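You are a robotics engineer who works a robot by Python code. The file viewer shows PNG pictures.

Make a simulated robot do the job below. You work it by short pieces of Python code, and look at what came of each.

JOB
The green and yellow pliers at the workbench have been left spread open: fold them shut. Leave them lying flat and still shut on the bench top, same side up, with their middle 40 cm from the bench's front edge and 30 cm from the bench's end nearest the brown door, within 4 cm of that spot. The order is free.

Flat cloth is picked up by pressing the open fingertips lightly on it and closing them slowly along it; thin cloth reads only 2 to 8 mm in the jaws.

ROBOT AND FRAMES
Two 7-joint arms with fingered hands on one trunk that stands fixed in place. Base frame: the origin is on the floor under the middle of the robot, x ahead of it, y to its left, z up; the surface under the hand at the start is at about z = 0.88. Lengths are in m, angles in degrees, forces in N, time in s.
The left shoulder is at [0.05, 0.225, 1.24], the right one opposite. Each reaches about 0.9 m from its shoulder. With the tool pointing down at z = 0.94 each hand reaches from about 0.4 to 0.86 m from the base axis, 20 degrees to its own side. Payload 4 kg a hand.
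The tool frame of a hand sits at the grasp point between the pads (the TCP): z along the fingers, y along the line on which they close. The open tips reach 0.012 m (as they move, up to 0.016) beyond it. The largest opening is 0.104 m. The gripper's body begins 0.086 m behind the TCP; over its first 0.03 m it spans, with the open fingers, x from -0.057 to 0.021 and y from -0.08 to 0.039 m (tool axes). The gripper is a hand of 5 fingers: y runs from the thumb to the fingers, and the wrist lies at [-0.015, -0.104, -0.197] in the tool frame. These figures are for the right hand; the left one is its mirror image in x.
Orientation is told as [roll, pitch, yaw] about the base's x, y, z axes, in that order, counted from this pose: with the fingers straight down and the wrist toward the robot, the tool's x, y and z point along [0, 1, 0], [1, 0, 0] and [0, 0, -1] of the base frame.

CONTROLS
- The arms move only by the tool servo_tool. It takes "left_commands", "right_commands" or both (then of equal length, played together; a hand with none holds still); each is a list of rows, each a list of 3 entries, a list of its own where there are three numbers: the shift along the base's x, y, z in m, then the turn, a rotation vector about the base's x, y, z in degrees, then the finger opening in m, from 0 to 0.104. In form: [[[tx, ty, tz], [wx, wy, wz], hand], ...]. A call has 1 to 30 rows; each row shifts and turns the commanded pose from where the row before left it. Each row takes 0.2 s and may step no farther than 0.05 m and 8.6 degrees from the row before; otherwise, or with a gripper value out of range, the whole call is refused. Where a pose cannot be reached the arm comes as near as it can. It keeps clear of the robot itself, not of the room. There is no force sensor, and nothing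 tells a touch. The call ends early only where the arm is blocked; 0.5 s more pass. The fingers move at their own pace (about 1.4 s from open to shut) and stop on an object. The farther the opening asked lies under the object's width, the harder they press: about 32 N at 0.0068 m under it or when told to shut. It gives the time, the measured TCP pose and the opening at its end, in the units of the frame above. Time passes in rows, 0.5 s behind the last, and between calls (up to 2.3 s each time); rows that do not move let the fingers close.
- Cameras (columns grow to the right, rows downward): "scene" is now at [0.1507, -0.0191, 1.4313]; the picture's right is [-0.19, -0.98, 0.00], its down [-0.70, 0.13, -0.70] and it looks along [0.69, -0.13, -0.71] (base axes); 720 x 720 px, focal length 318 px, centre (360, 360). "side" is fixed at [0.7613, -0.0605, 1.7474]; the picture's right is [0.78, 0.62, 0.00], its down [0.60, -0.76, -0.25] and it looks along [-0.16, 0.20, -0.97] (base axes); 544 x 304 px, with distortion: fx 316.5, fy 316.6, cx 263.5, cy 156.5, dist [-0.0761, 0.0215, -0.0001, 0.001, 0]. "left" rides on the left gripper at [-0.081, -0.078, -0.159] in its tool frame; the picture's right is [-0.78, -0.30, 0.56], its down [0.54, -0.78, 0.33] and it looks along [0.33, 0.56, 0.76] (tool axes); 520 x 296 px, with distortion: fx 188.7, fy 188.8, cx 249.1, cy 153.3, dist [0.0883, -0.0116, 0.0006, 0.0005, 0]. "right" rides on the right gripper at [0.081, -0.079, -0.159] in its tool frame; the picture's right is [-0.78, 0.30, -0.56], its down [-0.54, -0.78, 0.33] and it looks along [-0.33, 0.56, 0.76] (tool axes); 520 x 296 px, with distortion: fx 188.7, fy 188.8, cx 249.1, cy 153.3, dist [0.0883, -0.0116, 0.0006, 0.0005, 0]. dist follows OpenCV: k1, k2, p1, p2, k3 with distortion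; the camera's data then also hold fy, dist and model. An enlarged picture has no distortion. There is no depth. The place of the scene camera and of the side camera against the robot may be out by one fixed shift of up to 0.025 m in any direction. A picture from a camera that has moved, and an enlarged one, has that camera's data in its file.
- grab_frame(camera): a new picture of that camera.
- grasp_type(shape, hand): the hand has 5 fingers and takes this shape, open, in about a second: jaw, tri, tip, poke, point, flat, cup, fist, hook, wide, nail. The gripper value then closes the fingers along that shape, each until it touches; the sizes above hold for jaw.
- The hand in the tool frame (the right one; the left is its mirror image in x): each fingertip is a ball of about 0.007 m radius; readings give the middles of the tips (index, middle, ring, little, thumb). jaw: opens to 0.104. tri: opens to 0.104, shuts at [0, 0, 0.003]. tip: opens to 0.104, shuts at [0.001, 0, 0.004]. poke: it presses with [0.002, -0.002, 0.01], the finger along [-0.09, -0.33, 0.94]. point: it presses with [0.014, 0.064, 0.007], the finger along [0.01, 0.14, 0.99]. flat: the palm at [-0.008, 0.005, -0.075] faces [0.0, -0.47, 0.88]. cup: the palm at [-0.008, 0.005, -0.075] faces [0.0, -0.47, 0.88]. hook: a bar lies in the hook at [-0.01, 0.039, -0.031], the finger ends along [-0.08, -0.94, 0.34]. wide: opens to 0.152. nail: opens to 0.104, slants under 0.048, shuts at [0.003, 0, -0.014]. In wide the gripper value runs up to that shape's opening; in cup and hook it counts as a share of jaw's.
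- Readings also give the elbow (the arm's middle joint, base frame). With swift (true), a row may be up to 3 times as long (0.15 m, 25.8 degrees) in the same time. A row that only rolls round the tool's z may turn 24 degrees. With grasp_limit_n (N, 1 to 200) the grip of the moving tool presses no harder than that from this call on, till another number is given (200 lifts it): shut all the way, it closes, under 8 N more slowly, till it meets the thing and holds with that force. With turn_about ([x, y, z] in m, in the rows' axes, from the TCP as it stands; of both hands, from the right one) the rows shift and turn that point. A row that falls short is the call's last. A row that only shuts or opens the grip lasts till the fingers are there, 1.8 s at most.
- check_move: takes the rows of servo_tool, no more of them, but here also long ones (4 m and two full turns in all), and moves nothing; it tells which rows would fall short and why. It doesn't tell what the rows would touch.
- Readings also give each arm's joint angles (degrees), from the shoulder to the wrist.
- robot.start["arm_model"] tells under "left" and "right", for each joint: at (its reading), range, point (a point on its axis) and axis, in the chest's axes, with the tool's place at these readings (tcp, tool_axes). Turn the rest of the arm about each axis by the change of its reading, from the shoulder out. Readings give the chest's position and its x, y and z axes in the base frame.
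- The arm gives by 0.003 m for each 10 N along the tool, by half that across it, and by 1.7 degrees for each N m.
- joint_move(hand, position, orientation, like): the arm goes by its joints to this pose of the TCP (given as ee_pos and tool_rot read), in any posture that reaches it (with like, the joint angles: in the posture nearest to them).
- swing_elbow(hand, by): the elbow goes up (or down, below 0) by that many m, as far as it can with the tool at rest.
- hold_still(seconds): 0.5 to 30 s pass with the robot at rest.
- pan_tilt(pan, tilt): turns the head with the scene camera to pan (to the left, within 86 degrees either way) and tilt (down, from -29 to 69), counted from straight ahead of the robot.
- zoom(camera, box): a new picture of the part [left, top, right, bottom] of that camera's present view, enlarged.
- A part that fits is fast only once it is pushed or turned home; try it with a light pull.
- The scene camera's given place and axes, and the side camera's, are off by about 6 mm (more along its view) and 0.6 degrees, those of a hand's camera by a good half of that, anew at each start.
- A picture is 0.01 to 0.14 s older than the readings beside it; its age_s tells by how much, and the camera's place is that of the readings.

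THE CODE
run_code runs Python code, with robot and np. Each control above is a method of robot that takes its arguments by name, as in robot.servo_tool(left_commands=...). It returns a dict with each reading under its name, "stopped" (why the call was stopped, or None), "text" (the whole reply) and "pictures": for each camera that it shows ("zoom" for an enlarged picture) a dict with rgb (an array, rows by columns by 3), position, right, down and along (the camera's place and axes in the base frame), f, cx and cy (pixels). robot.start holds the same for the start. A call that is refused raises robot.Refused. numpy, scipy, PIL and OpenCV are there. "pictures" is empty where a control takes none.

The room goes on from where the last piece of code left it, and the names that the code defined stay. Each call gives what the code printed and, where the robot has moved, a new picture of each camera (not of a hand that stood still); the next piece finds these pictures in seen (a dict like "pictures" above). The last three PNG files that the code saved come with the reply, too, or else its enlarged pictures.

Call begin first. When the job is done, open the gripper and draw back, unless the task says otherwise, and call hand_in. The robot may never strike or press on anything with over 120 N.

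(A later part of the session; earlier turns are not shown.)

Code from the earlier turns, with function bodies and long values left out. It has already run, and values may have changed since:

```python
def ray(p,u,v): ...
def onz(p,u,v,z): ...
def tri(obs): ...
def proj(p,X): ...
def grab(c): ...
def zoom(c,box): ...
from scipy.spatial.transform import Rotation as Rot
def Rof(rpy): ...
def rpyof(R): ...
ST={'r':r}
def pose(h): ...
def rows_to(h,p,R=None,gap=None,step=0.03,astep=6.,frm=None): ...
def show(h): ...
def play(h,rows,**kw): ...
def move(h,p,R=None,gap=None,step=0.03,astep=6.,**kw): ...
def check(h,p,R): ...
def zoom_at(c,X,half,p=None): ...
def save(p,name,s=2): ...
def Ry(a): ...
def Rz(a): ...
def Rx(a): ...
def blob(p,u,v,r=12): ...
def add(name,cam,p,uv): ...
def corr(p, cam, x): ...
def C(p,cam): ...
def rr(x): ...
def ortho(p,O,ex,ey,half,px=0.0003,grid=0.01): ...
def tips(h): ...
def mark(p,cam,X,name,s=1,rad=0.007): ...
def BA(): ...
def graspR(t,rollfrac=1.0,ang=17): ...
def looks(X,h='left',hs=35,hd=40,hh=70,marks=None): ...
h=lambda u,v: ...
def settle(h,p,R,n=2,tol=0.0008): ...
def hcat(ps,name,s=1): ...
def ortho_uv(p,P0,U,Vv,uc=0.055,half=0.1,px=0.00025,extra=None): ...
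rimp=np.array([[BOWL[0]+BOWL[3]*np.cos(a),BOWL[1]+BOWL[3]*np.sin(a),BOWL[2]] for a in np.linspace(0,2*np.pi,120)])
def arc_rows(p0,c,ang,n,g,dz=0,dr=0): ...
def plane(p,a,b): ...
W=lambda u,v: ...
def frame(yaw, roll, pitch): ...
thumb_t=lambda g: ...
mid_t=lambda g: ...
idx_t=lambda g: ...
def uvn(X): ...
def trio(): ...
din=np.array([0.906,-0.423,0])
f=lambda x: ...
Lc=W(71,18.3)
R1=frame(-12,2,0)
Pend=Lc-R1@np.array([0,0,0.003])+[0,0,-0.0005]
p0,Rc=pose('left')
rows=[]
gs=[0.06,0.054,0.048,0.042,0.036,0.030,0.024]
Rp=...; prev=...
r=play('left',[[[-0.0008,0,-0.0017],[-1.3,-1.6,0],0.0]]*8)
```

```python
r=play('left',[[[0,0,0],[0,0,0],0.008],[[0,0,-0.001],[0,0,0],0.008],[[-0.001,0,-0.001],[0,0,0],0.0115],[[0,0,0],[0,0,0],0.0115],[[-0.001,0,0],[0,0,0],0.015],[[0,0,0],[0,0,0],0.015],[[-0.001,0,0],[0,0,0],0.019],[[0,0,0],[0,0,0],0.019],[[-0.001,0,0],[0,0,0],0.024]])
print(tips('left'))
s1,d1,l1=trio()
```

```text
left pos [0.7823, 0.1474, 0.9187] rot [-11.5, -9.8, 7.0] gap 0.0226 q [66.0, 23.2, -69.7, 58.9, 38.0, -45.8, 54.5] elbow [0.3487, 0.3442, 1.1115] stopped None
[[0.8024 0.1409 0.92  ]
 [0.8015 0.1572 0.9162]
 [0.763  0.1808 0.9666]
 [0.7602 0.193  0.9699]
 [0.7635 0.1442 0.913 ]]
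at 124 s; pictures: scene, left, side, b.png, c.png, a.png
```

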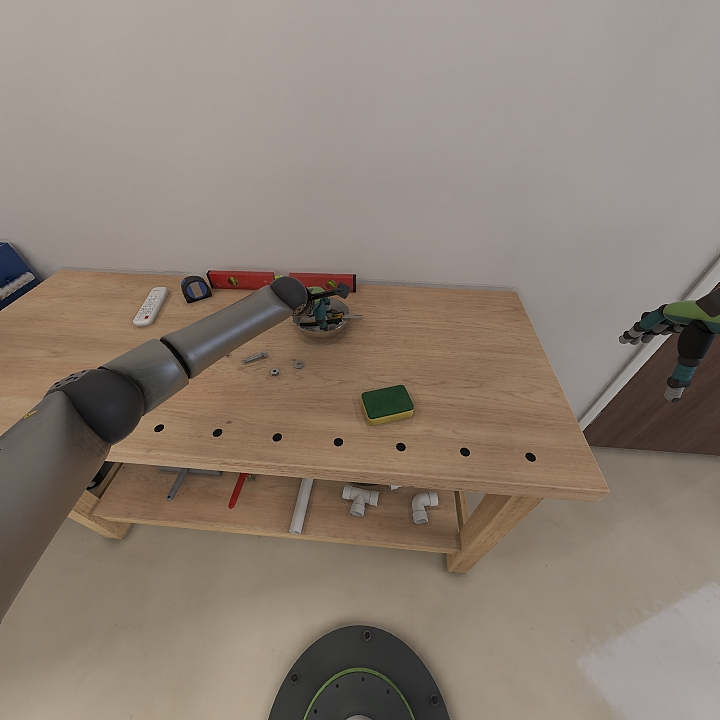

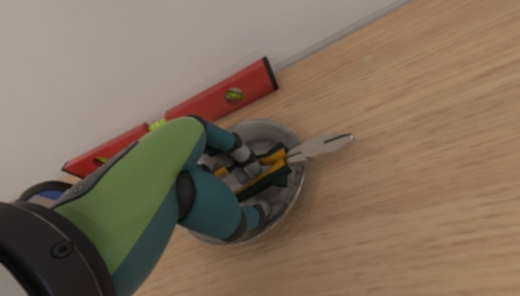

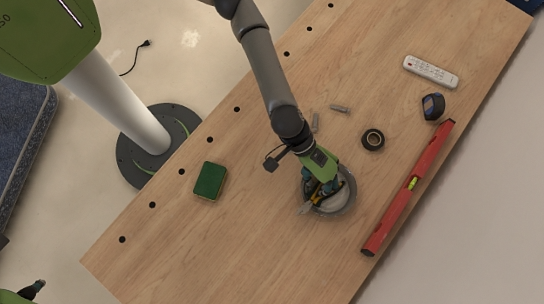

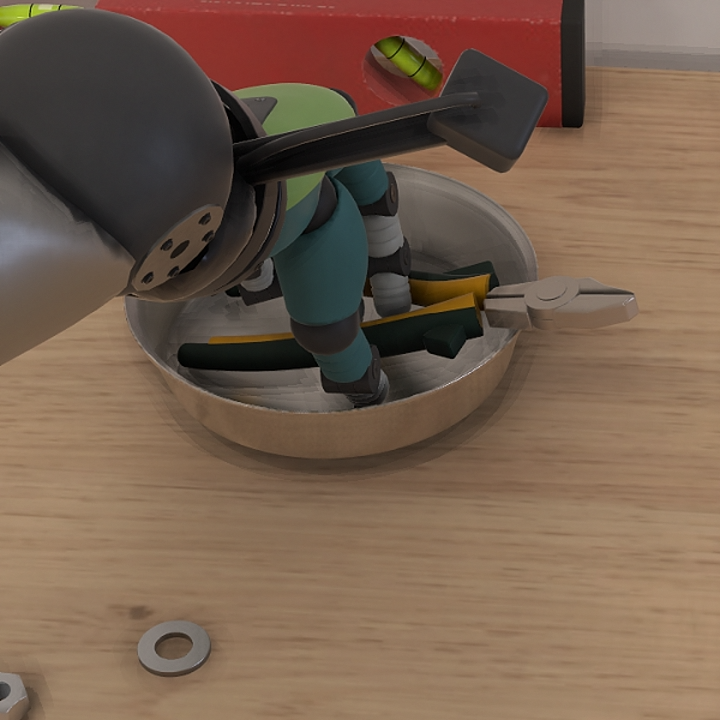

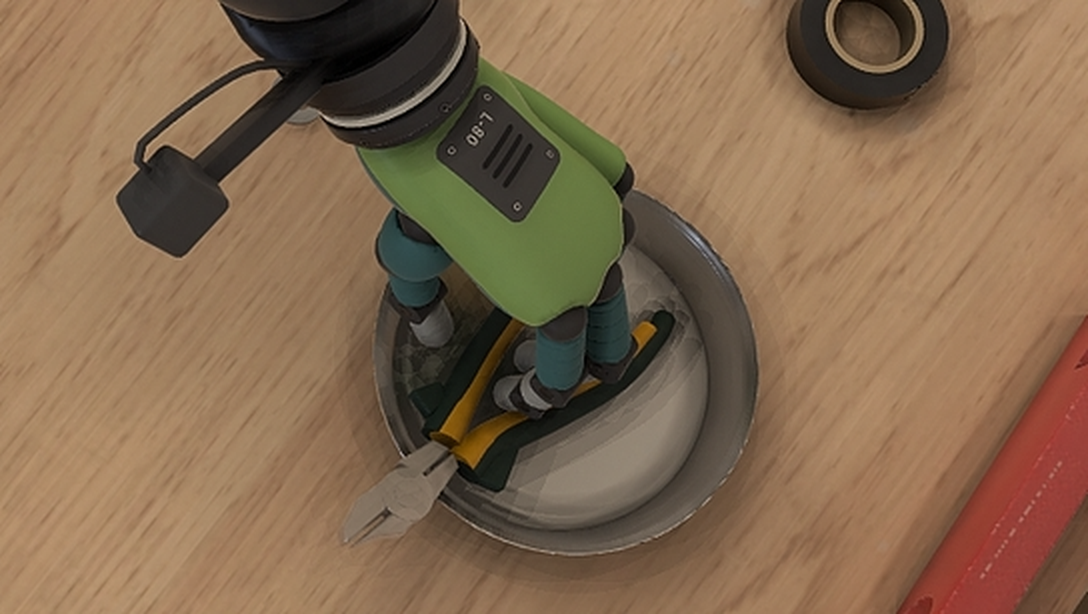

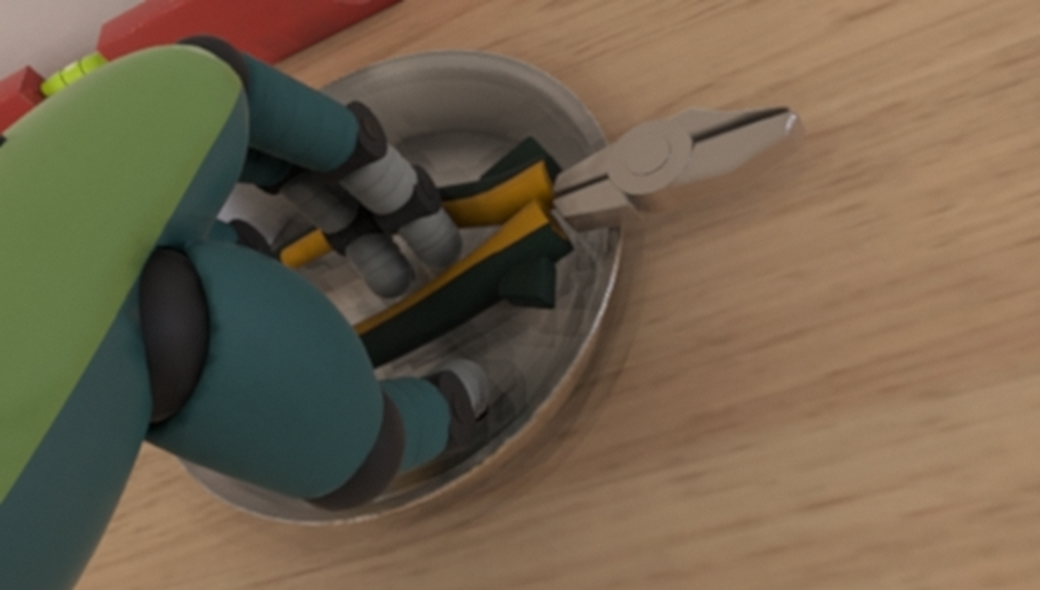

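```python
r=play('left',[[[0,0,0.005],[0,0,0],0.024]]*4+[[[-0.003,0,0.015],[0,0,0],0.024]]*4)
move('left',[0.70,0.25,1.03],Rof([0,0,0]),gap=0.06,step=0.025)
m1=zoom('scene',[285,275,375,365]); save(m1,'a.png',1)
m2=zoom('side',[265,150,385,232]); save(m2,'b.png',2)
m3=zoom_at('left',np.array([0.80,0.135,0.92]),110); save(m3,'c.png')
```

```text
left pos [0.7708, 0.148, 0.9994] rot [-11.5, -9.8, 7.0] gap 0.0226 q [70.5, 26.8, -66.6, 68.2, 40.8, -55.8, 53.8] elbow [0.3534, 0.366, 1.1432] stopped None
left pos [0.6994, 0.2482, 1.0284] rot [-0.6, -0.1, 0.0] gap 0.059 q [74.4, 40.9, -67.3, 80.1, 54.4, -69.6, 38.0] elbow [0.3197, 0.4383, 1.172] stopped None
at 128 s; pictures: scene, left, side, a.png, b.png, c.png
```

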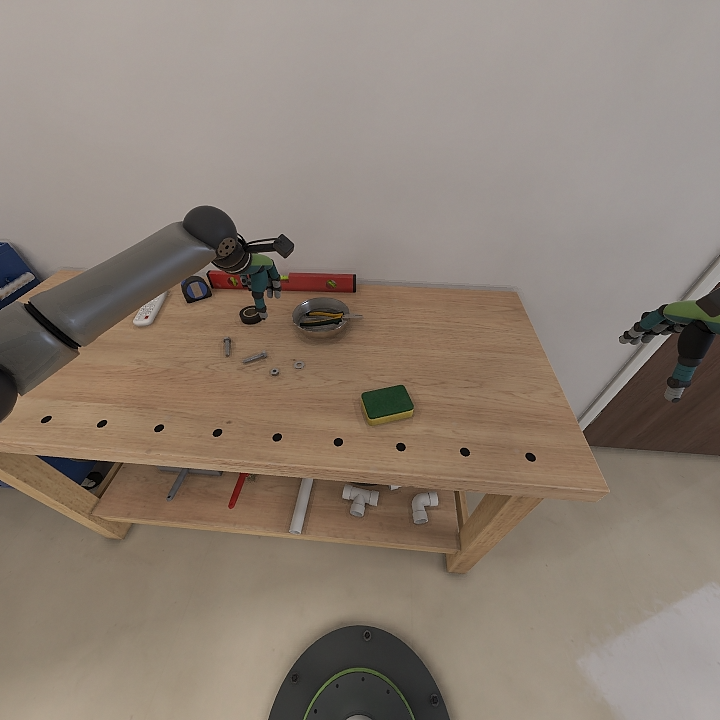

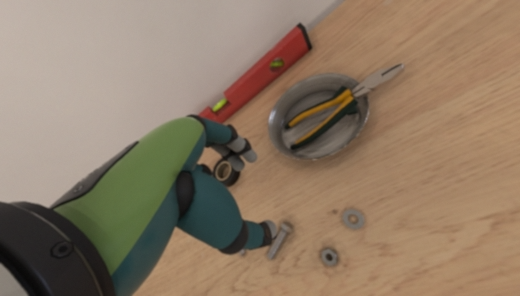

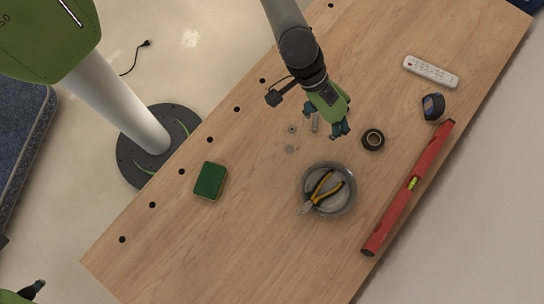

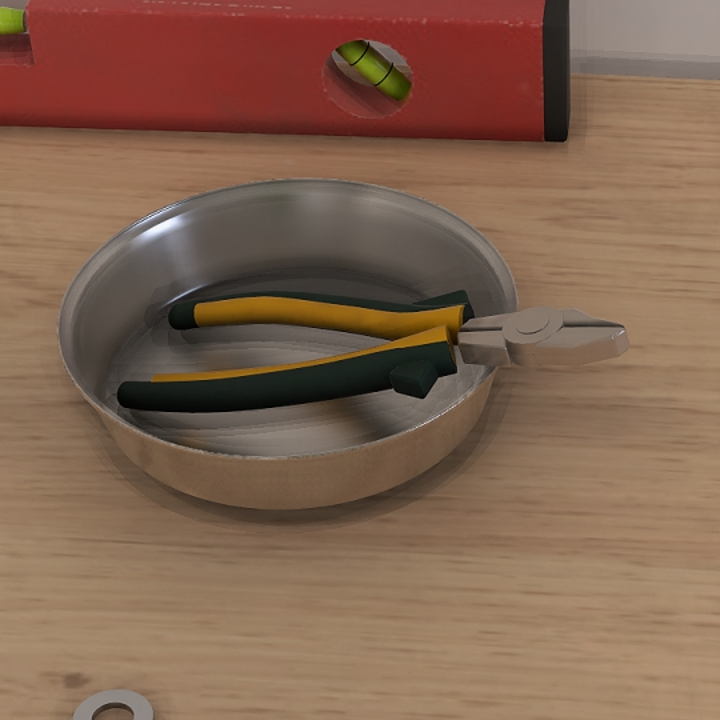

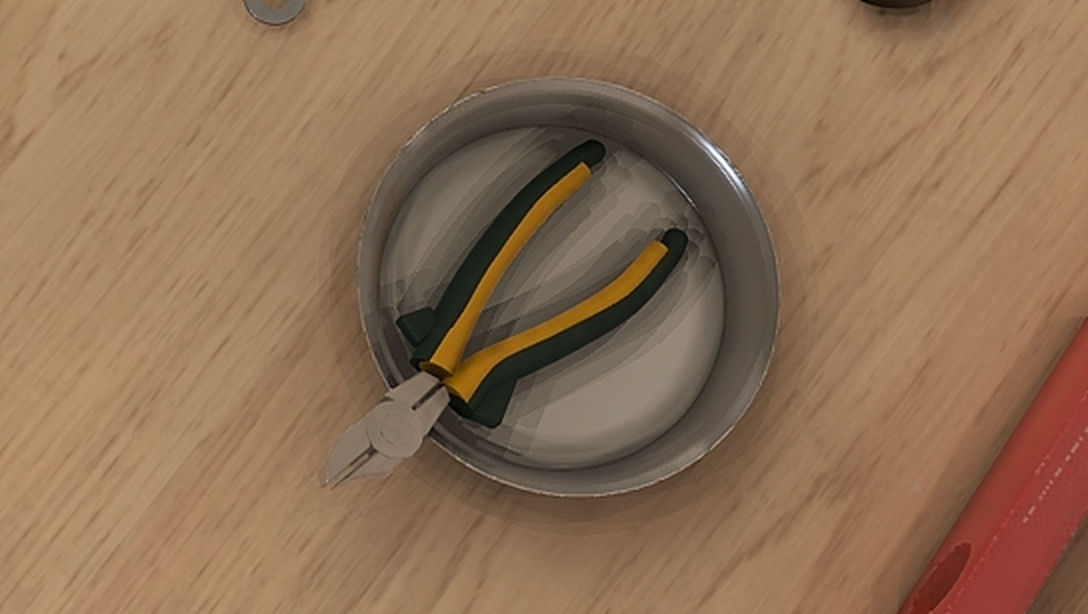

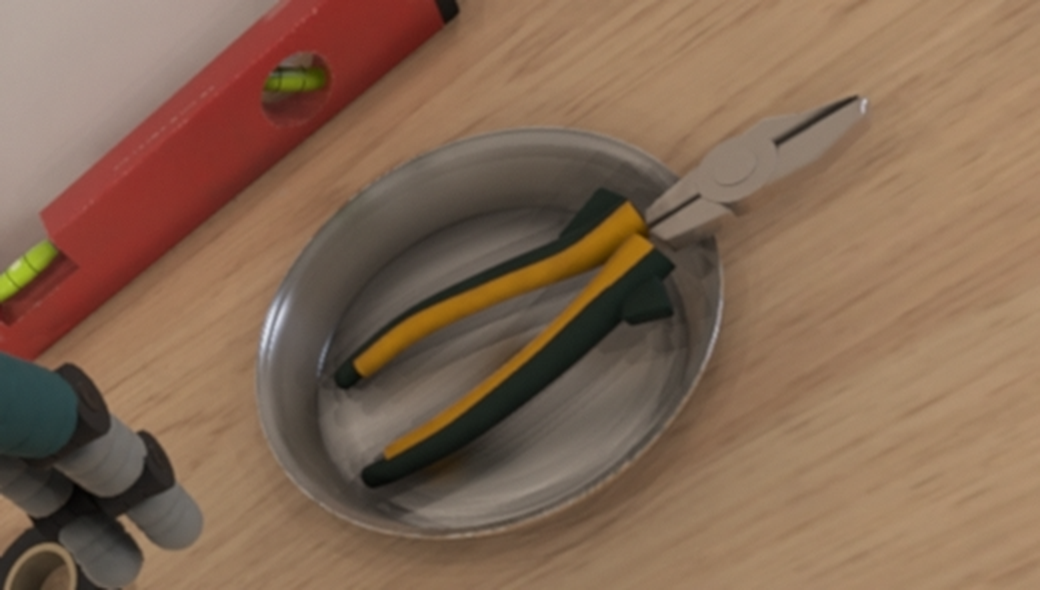

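```python
piv=tri([(C(m1,'scene'),532,324),(C(m2,'side'),*h(396,428)),(C(m3,'left'),*h(734,165))]);print('piv',piv)
tL=tri([(C(m1,'scene'),132,394),(C(m2,'side'),*h(592,152)),(C(m3,'left'),*h(375,474))]);print('tL',tL)
tR=tri([(C(m1,'scene'),183,315),(C(m2,'side'),*h(675,241)),(C(m3,'left'),*h(346,377))]);print('tR',tR)
Pp=np.array([piv[0]-0.0055*np.array([0,0.23,0.97]),tL[0],tR[0]]); n=np.linalg.svd(Pp-Pp.mean(0))[2][2]; n*=np.sign(n[2]); print('n',n)
P0=Pp[0]; U=(tL[0]+tR[0])/2-P0; U-=n*(U@n); U/=np.linalg.norm(U); Vv=np.cross(n,U); print(P0,U,Vv,np.linalg.norm(tL[0]-tR[0]))
ortho_uv(C(m2,'side'),P0,U,Vv,extra=rimp).save('a.png')
Rq=np.stack([U,-Vv,-n],1); Pq=W(56,0)+n*0.0035-n*0.002
print(rpyof(Rq),Pq,np.linalg.norm(Pq+Rq@np.array([0.015,-0.104,-0.197])-[0.05,0.225,1.24]),check('left',Pq,Rq))
```

```text
piv (array([0.7938, 0.0825, 0.9334]), [0.001, 0.0007, 0.001])
tL (array([0.7918, 0.2151, 0.8977]), [0.0005, 0.0007, 0.0012])
tR (array([0.8346, 0.2068, 0.8982]), [0.0007, 0.0007, 0.0014])
n [0.0336 0.2211 0.9747]
[0.7938 0.0813 0.928 ] [ 0.1446  0.9639 -0.2236] [-0.9889  0.1485  0.0004] 0.043607555900523495
[-12.9206   0.0233  -8.5391] [0.8019 0.1356 0.917 ] 0.6716334175701526 every row is in reach
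left fingertips at the last pose, as now bent (base frame): [[0.836, 0.123, 0.915], [0.84, 0.14, 0.911], [0.801, 0.175, 0.966], [0.802, 0.187, 0.97], [0.764, 0.143, 0.914]]
at 128 s; pictures: scene, side, a.png
```

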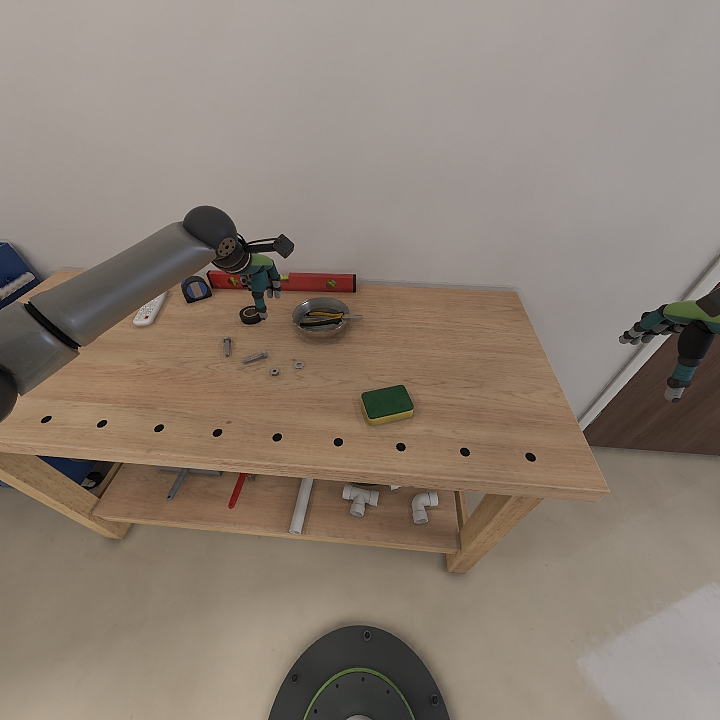

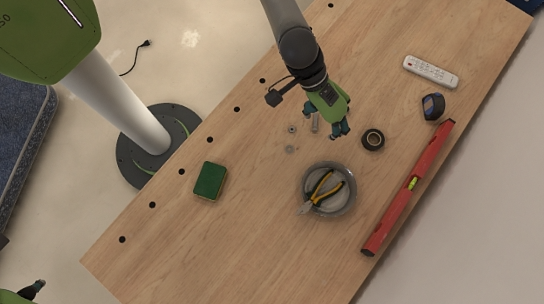

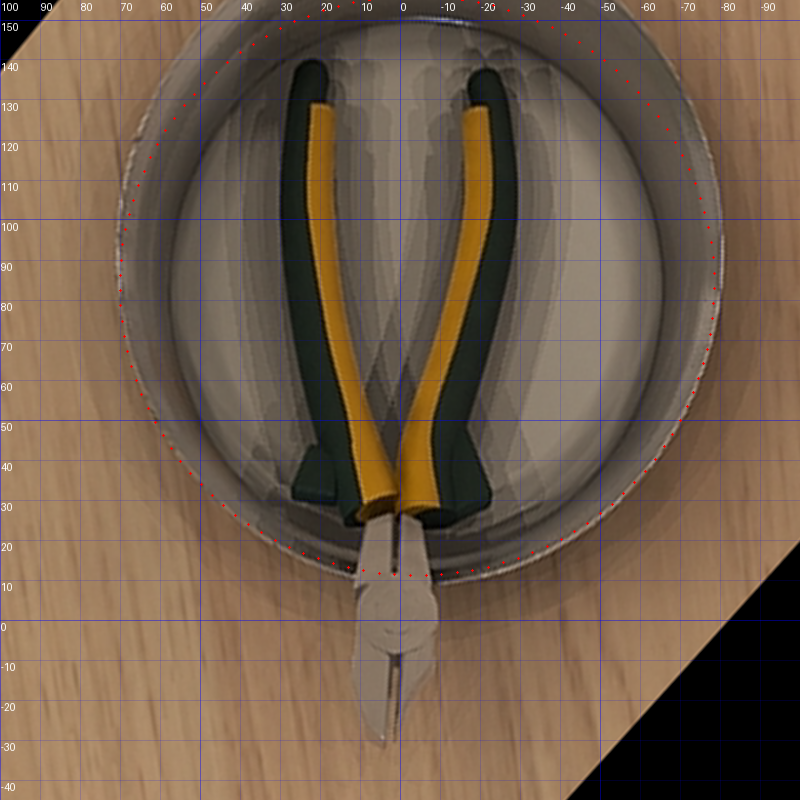

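```python
Pq=W(55,0.5)+n*0.0033-n*0.0018
move('left',Pq+[-0.01,0,0.07],Rq,gap=0.056,step=0.02,astep=5)
move('left',Pq+[0,0,0.025],Rq,step=0.012); settle('left',Pq+[0,0,0.025],Rq,1,tol=0.001)
move('left',Pq,Rq,step=0.005); settle('left',Pq,Rq,3,tol=0.0009)
print(Pq); print(uvn(tips('left')))
s1,d1,l1=trio()
```

```text
left pos [0.7927, 0.137, 0.9863] rot [-12.4, 0.4, -8.8] gap 0.0567 q [75.6, 16.1, -62.9, 40.2, 67.3, -55.5, 14.3] elbow [0.384, 0.3038, 1.1629] stopped None
left pos [0.8019, 0.1341, 0.9426] rot [-12.7, -0.1, -8.4] gap 0.0567 q [73.3, 12.1, -61.5, 31.7, 67.8, -50.1, 9.1] elbow [0.3851, 0.2786, 1.15] stopped None
left pos [0.8019, 0.1345, 0.9422] rot [-12.7, -0.1, -8.4] gap 0.0567 q [73.3, 12.2, -61.6, 31.9, 67.8, -50.1, 9.2] elbow [0.3857, 0.283, 1.1497] stopped None
left pos [0.799, 0.1349, 0.9177] rot [-13.4, -0.1, -8.5] gap 0.0567 q [71.4, 11.2, -60.6, 29.5, 68.2, -47.6, 6.9] elbow [0.3838, 0.2751, 1.1402] stopped None
left pos [0.8, 0.1353, 0.9176] rot [-12.9, 0.2, -8.4] gap 0.0567 q [72.2, 9.8, -60.5, 26.7, 68.6, -47.9, 5.5] elbow [0.3852, 0.2688, 1.143] stopped None
left pos [0.8023, 0.1333, 0.9175] rot [-12.9, -0.1, -8.8] gap 0.0567 q [72.3, 9.3, -60.1, 25.7, 68.9, -47.4, 4.1] elbow [0.3856, 0.2661, 1.1432] stopped None
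left pos [0.8023, 0.1351, 0.9163] rot [-12.8, 0.1, -8.7] gap 0.0567 q [72.1, 9.7, -60.2, 26.3, 68.7, -47.5, 4.6] elbow [0.3831, 0.2662, 1.144] stopped None
left pos [0.8024, 0.1351, 0.9166] rot [-12.8, 0.0, -8.7] gap 0.0567 q [72.1, 9.6, -60.2, 26.2, 68.7, -47.5, 4.6] elbow [0.3831, 0.2662, 1.144] stopped None
[0.8013 0.1347 0.9172]
[[ 47.8 -35.8  -2.5]
 [ 64.8 -36.   -3. ]
 [ 80.5   6.1  57. ]
 [ 92.    6.7  62.8]
 [ 55.7  35.9  -2.3]]
at 138 s; pictures: scene, left, side, b.png, c.png, a.png
```

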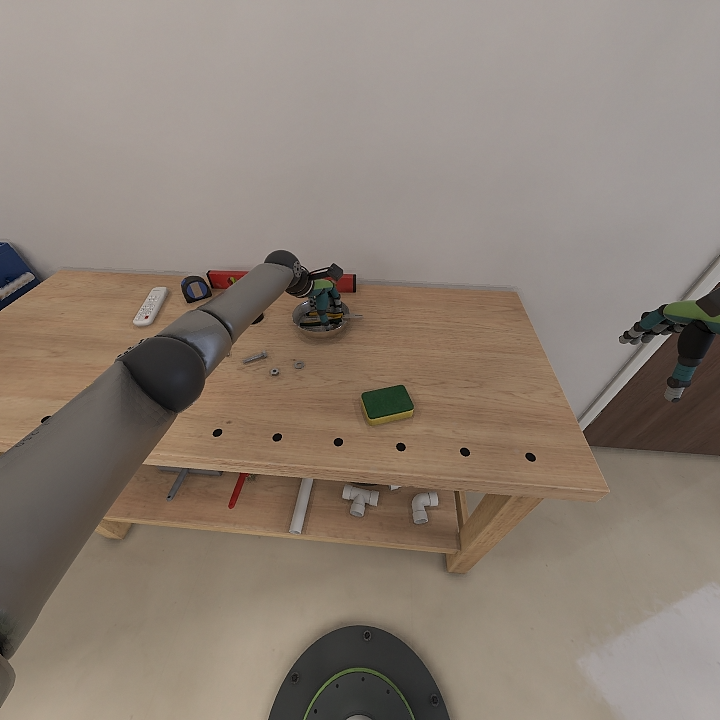

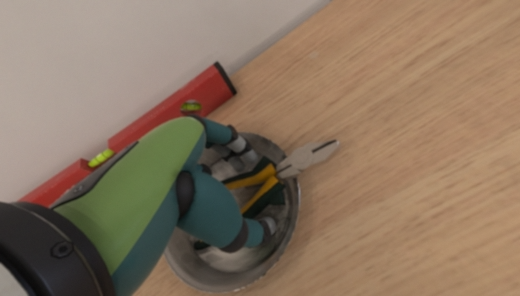

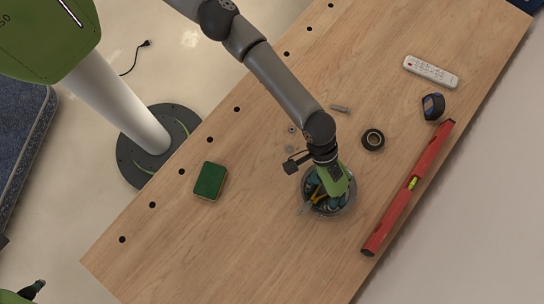

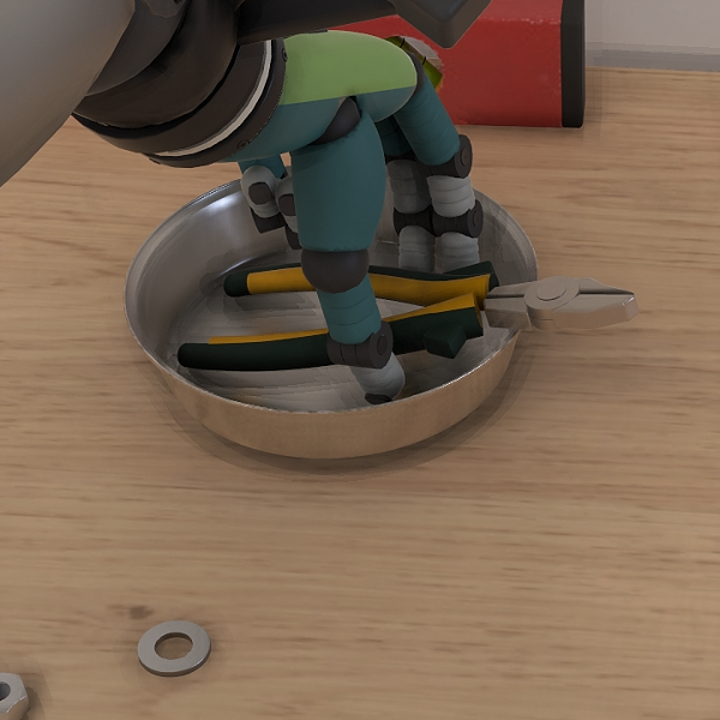

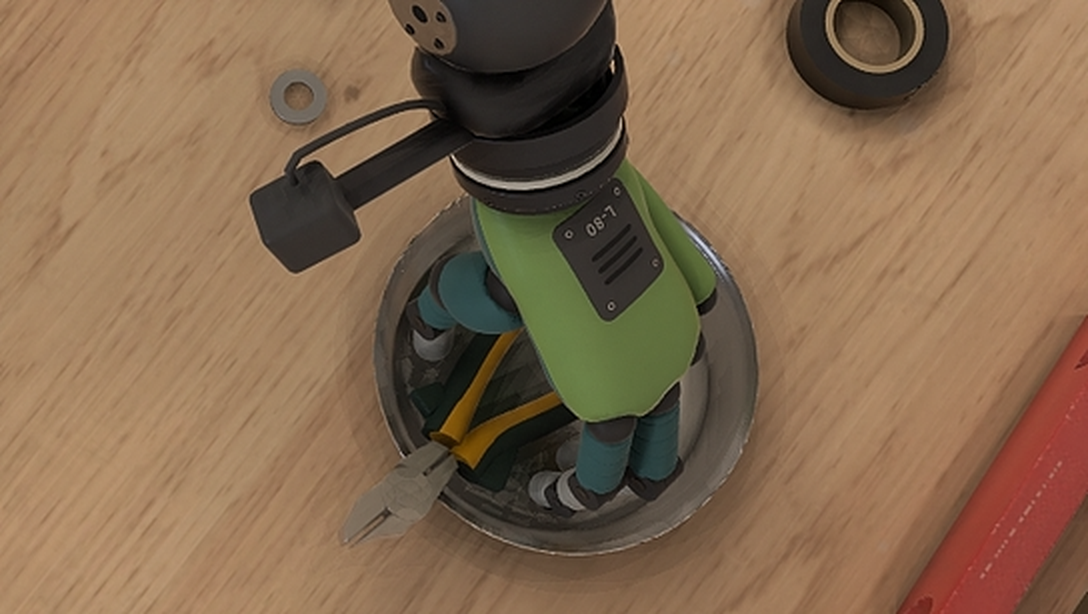

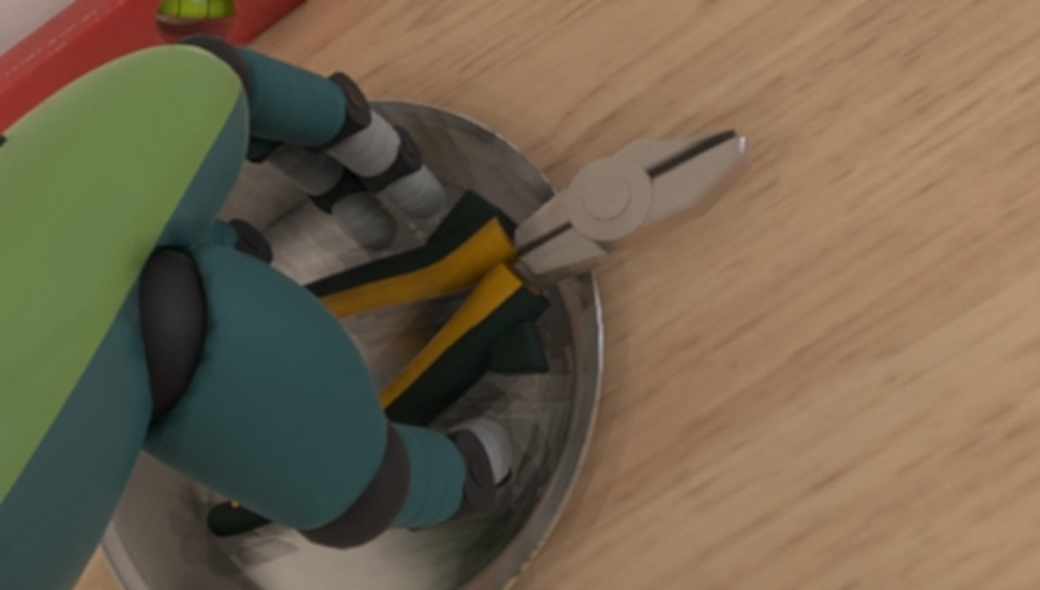

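```python
r=play('left',[[[-0.0005,0,0.001],[0,0,0],0.05],[[0,0,0],[0,0,0],0.045],[[0,0,0],[0,0,0],0.0],[[0,0,0],[0,0,0],0.0]],grasp_limit_n=12)
print(uvn(tips('left'))); print(r['left_fingertips'])
fr=[zoom('left',[190,120,370,222])]
r=play('left',[[[-0.0003,0,0.003],[0,0,0],0.0]]*4)
fr.append(zoom('left',[190,120,370,222])); print(r['t'],np.array(r['left_fingertips'])[[0,1,4]].ravel())
for i in range(2):
    r=robot.hold_still(seconds=1.0); ST['r']=r; print(r['t'],r['left_finger_gap'],np.array(r['left_fingertips'])[[0,1,4]].ravel())
    fr.append(zoom('left',[190,120,370,222]))
hcat(fr[:2],'a.png',1.4); hcat(fr[2:],'b.png',1.4)
s1=zoom('scene',[275,275,375,375]); save(s1,'c.png',1)
```

```text
left pos [0.7984, 0.1357, 0.917] rot [-12.8, 0.1, -8.7] gap 0.04 q [71.9, 10.2, -60.3, 27.4, 68.5, -47.8, 5.3] elbow [0.3843, 0.2708, 1.1425] stopped None
[[ 47.1 -20.6  -1.7]
 [ 64.4 -24.5  -2. ]
 [ 80.5  10.1  63.8]
 [ 90.4   8.9  69.4]
 [ 54.3  27.7   0.1]]
[[-0.0084, 0.0241, 0.0031], [0.0089, 0.028, 0.0034], [0.025, -0.0068, -0.0623], [0.0349, -0.0056, -0.0679], [-0.0013, -0.0242, 0.0014]]
left pos [0.8003, 0.1347, 0.9287] rot [-12.8, 0.0, -8.7] gap 0.0384 q [72.5, 11.1, -60.5, 29.6, 67.8, -49.1, 7.0] elbow [0.3826, 0.2745, 1.1438] stopped None
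140.3 [-0.0084  0.0241  0.0031  0.0087  0.0284  0.004  -0.0007 -0.0252  0.0027]
141.3 0.0384 [-0.0084  0.0241  0.0031  0.0087  0.0284  0.004  -0.0007 -0.0252  0.0027]
142.3 0.0384 [-0.0084  0.0241  0.0031  0.0087  0.0284  0.004  -0.0007 -0.0252  0.0027]
at 142 s; pictures: scene, left, side, a.png, b.png, c.png
```

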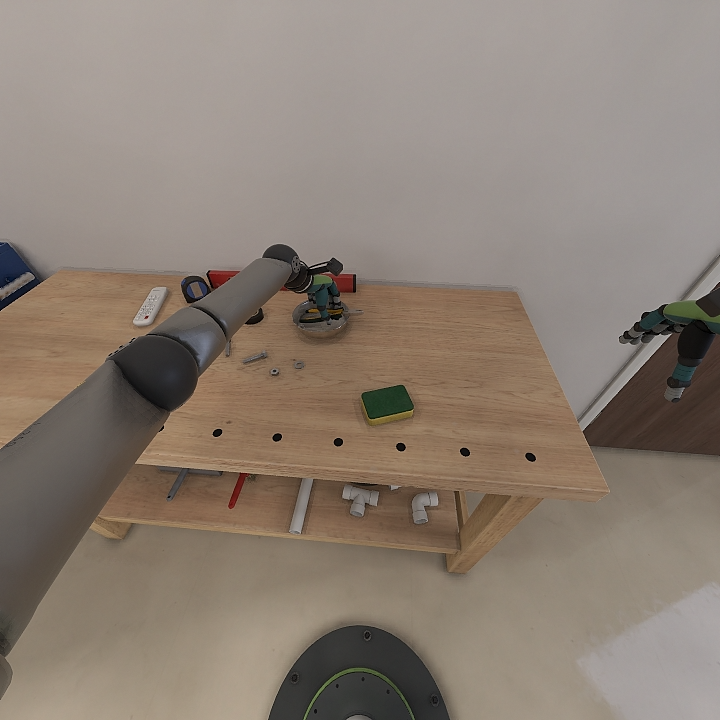

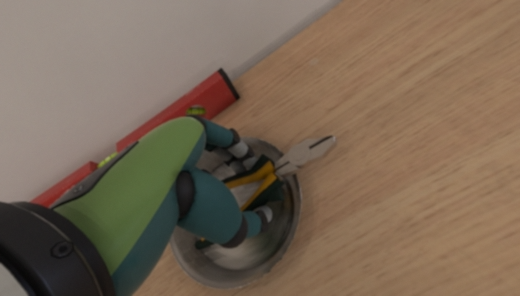

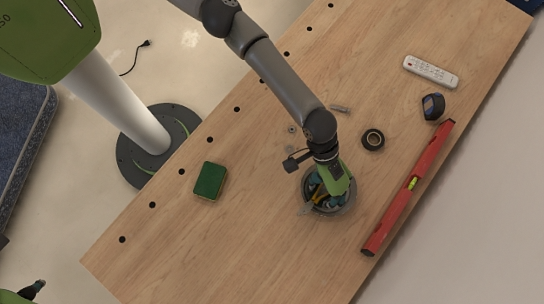

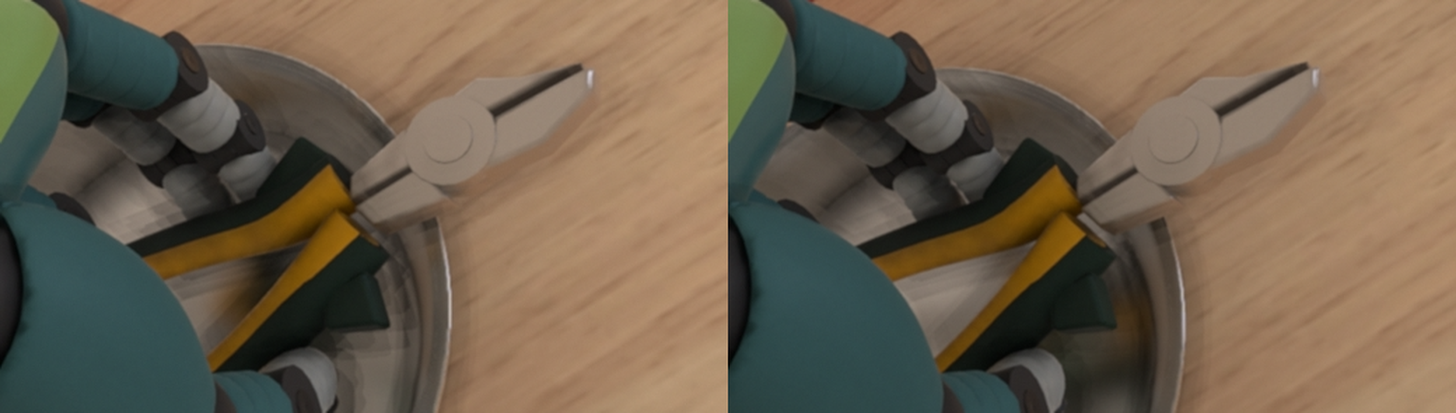

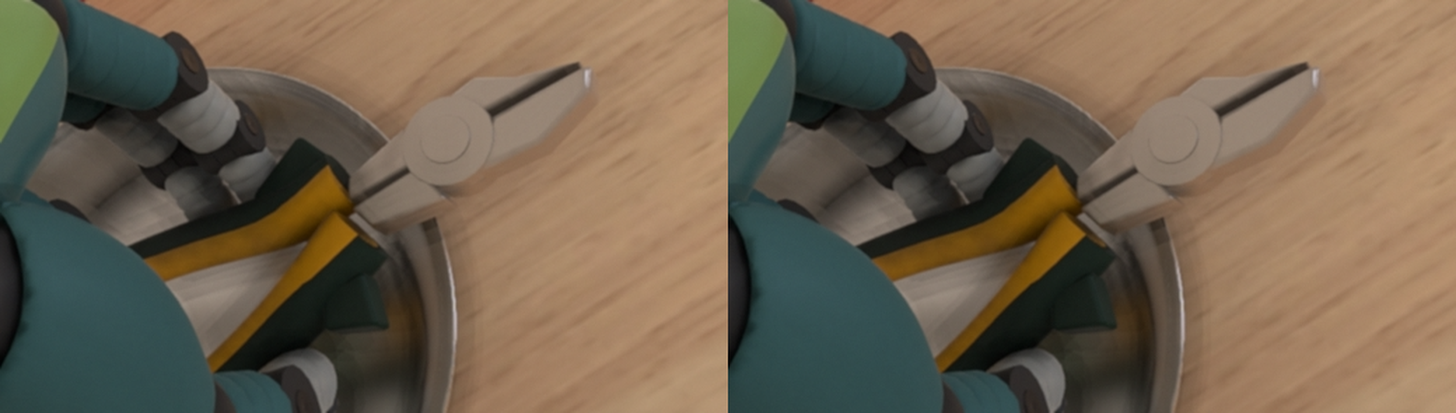

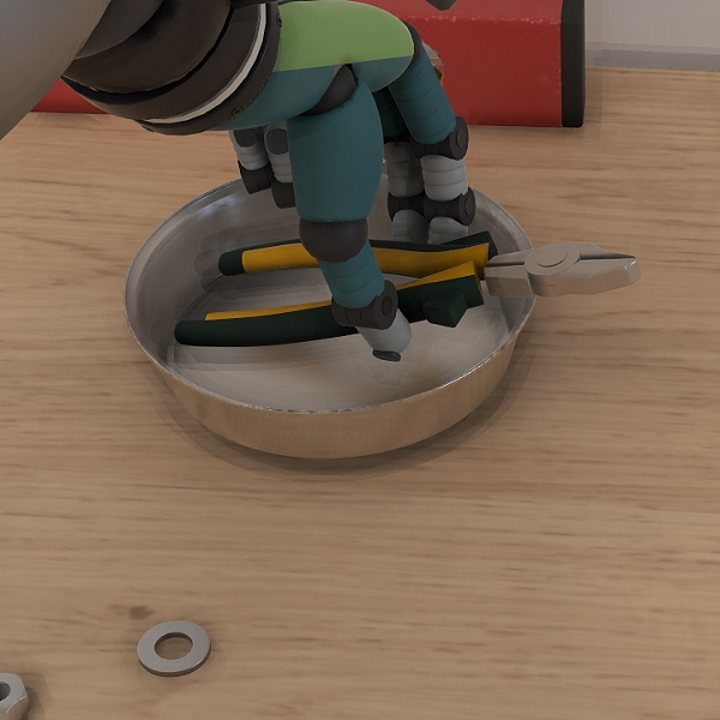

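```python
Rl=frame(-20,0,0); p0,Rc=pose('left')
A=np.array([0.797,0.135,0.952]); RA_=frame(-8.7,0,0)
B=np.array([0.745,-0.045,0.945]); Cc=np.array([0.745,-0.045,0.900])
rows=rows_to('left',A,RA_,0.0,0.005,2.6)+rows_to('left',B,Rl,0.0,0.015,3,frm=(A,RA_))+rows_to('left',Cc,Rl,0.0,0.008,3,frm=(B,Rl))
print(len(rows)); txt=robot.check_move(left_commands=rows+[[[0,0,-0.012],[0,0,0],0.0]])['text']; print(txt)
if txt.startswith('every'):
    r=play('left',rows); print(r['left_fingertips'])
    def trio2(X,h_='left'):
        s=zoom_at('scene',X,55); save(s,'b.png',1)
        d=zoom_at('side',X,65); save(d,'c.png',2)
        l=zoom(h_,[170,105,390,265] if h_=='left' else [110,105,330,265]); save(l,'a.png',2); return s,d,l
    s1,d1,l1=trio2(Cc)
```

```text
24
every row is in reach
left fingertips at the last pose, as now bent (base frame): [[0.765, -0.06, 0.886], [0.775, -0.045, 0.885], [0.749, -0.019, 0.954], [0.752, -0.007, 0.959], [0.722, -0.036, 0.886]]
left pos [0.7449, -0.0434, 0.9002] rot [-0.3, 0.1, -19.8] gap 0.038 q [71.5, -1.9, -73.9, 37.7, 51.8, -50.3, 23.8] elbow [0.3838, 0.191, 1.1347] stopped None
[[-0.0084, 0.0241, 0.0031], [0.0092, 0.0274, 0.0031], [0.0248, -0.0047, -0.0657], [0.0371, -0.0059, -0.0701], [0.0004, -0.0261, 0.0027]]
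at 148 s; pictures: scene, left, side, b.png, c.png, a.png
```

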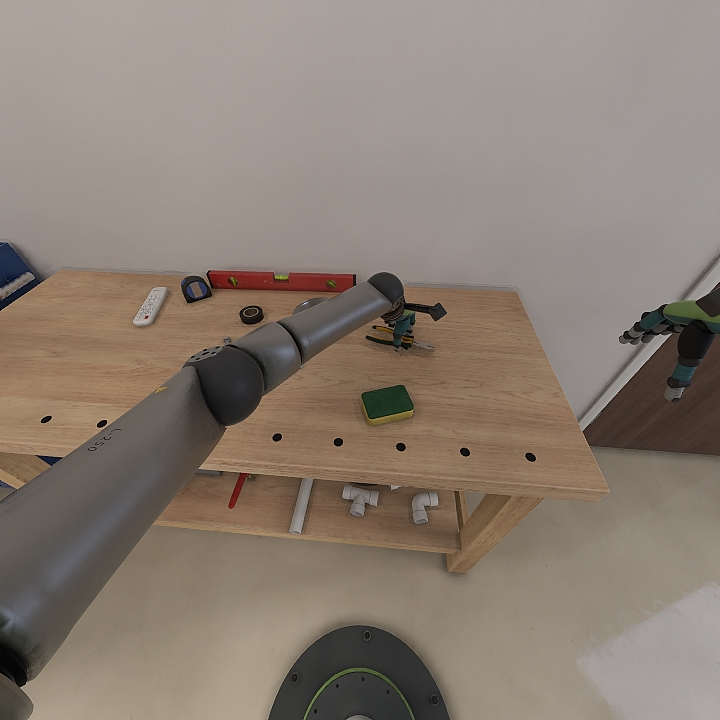

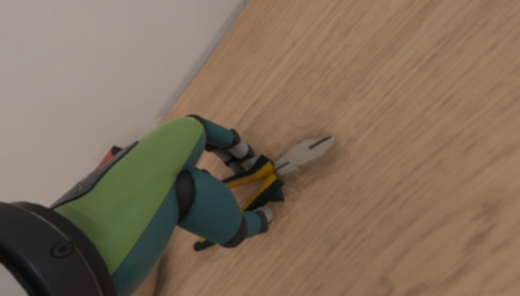

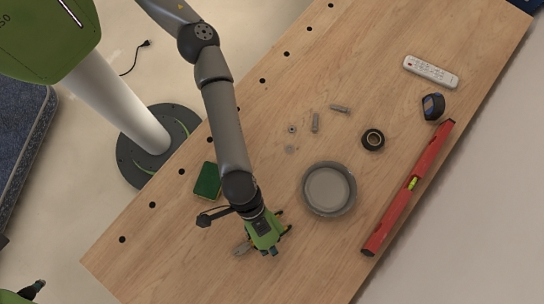

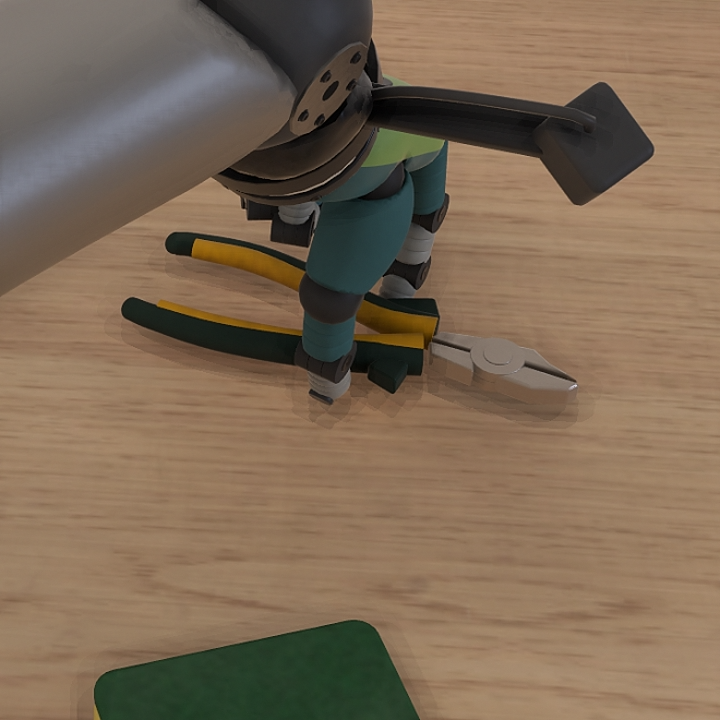

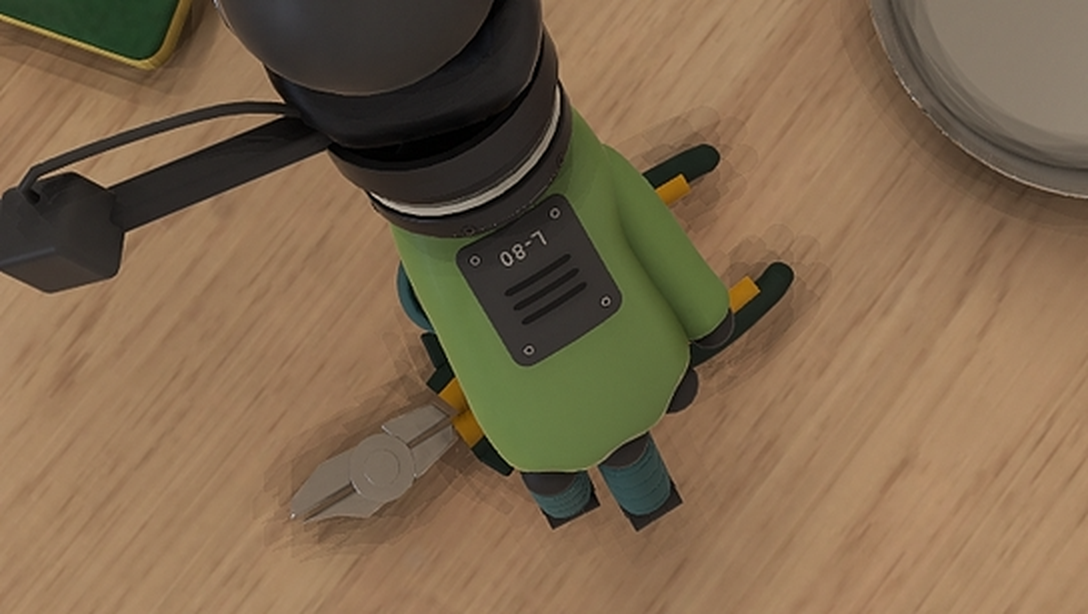

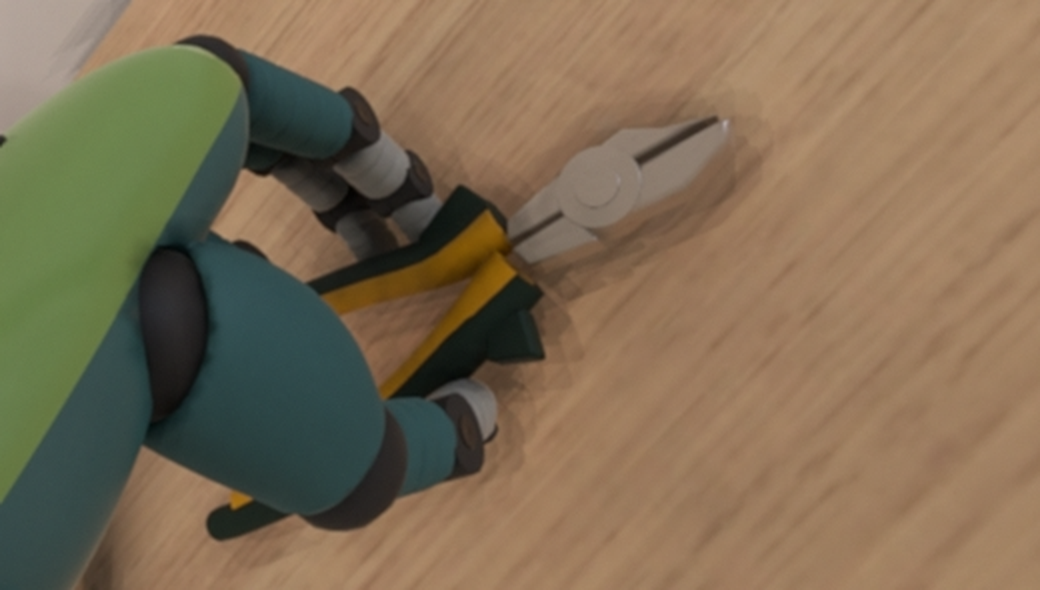

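```python
print(tri([(C(s1,'scene'),496,353),(C(d1,'side'),*h(381,465)),(C(l1,'left'),*h(598,183))]))
print(tri([(C(s1,'scene'),134,308),(C(d1,'side'),*h(705,159)),(C(l1,'left'),*h(224,522))]))
r=play('left',[[[0,0,-0.002],[0,0,0],0.0]]*5); print(tips('left'))
r=play('left',[[[0,0,0],[0,0,0],g] for g in (0.042,0.042,0.048,0.056,0.062)])
r=play('left',[[[0,0,0.008],[0,0,0],0.062]]*3+[[[-0.005,0,0.025],[0,0,0],0.062]]*5)
move('left',[0.55,0.32,1.12],Rof([0,0,9]),gap=0.104,step=0.04)
m1=zoom_at('scene',Cc,55); save(m1,'a.png',1); m2=zoom_at('side',Cc,65); save(m2,'b.png',2)
```

```text
(array([ 0.73  , -0.0976,  0.9063]), [0.0006, 0.0014, 0.001])
(array([0.7513, 0.0384, 0.9   ]), [0.0008, 0.0008, 0.0006])
left pos [0.7467, -0.045, 0.8926] rot [-0.2, 0.0, -19.8] gap 0.038 q [72.6, -2.2, -79.6, 36.1, 56.5, -47.5, 24.7] elbow [0.3816, 0.191, 1.1352] stopped None
[[ 0.7665 -0.0611  0.8895]
 [ 0.7756 -0.0456  0.8895]
 [ 0.7508 -0.0199  0.9582]
 [ 0.7538 -0.0079  0.9626]
 [ 0.7223 -0.0358  0.8899]]
left pos [0.7469, -0.0439, 0.8926] rot [-0.1, -0.2, -19.8] gap 0.0659 q [72.6, -2.0, -79.6, 36.2, 56.3, -47.5, 24.8] elbow [0.3843, 0.1918, 1.1404] stopped None
left pos [0.7198, -0.0426, 1.0414] rot [-0.1, -0.2, -19.8] gap 0.0606 q [83.0, 6.2, -76.0, 57.3, 57.8, -65.0, 32.8] elbow [0.3959, 0.243, 1.2027] stopped None
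left pos [0.5493, 0.3165, 1.1183] rot [-0.2, -0.2, 8.7] gap 0.0981 q [84.1, 65.7, -69.9, 112.7, 63.5, -82.4, 53.8] elbow [0.2104, 0.5382, 1.2294] stopped None
at 156 s; pictures: scene, left, side, a.png, b.png
```

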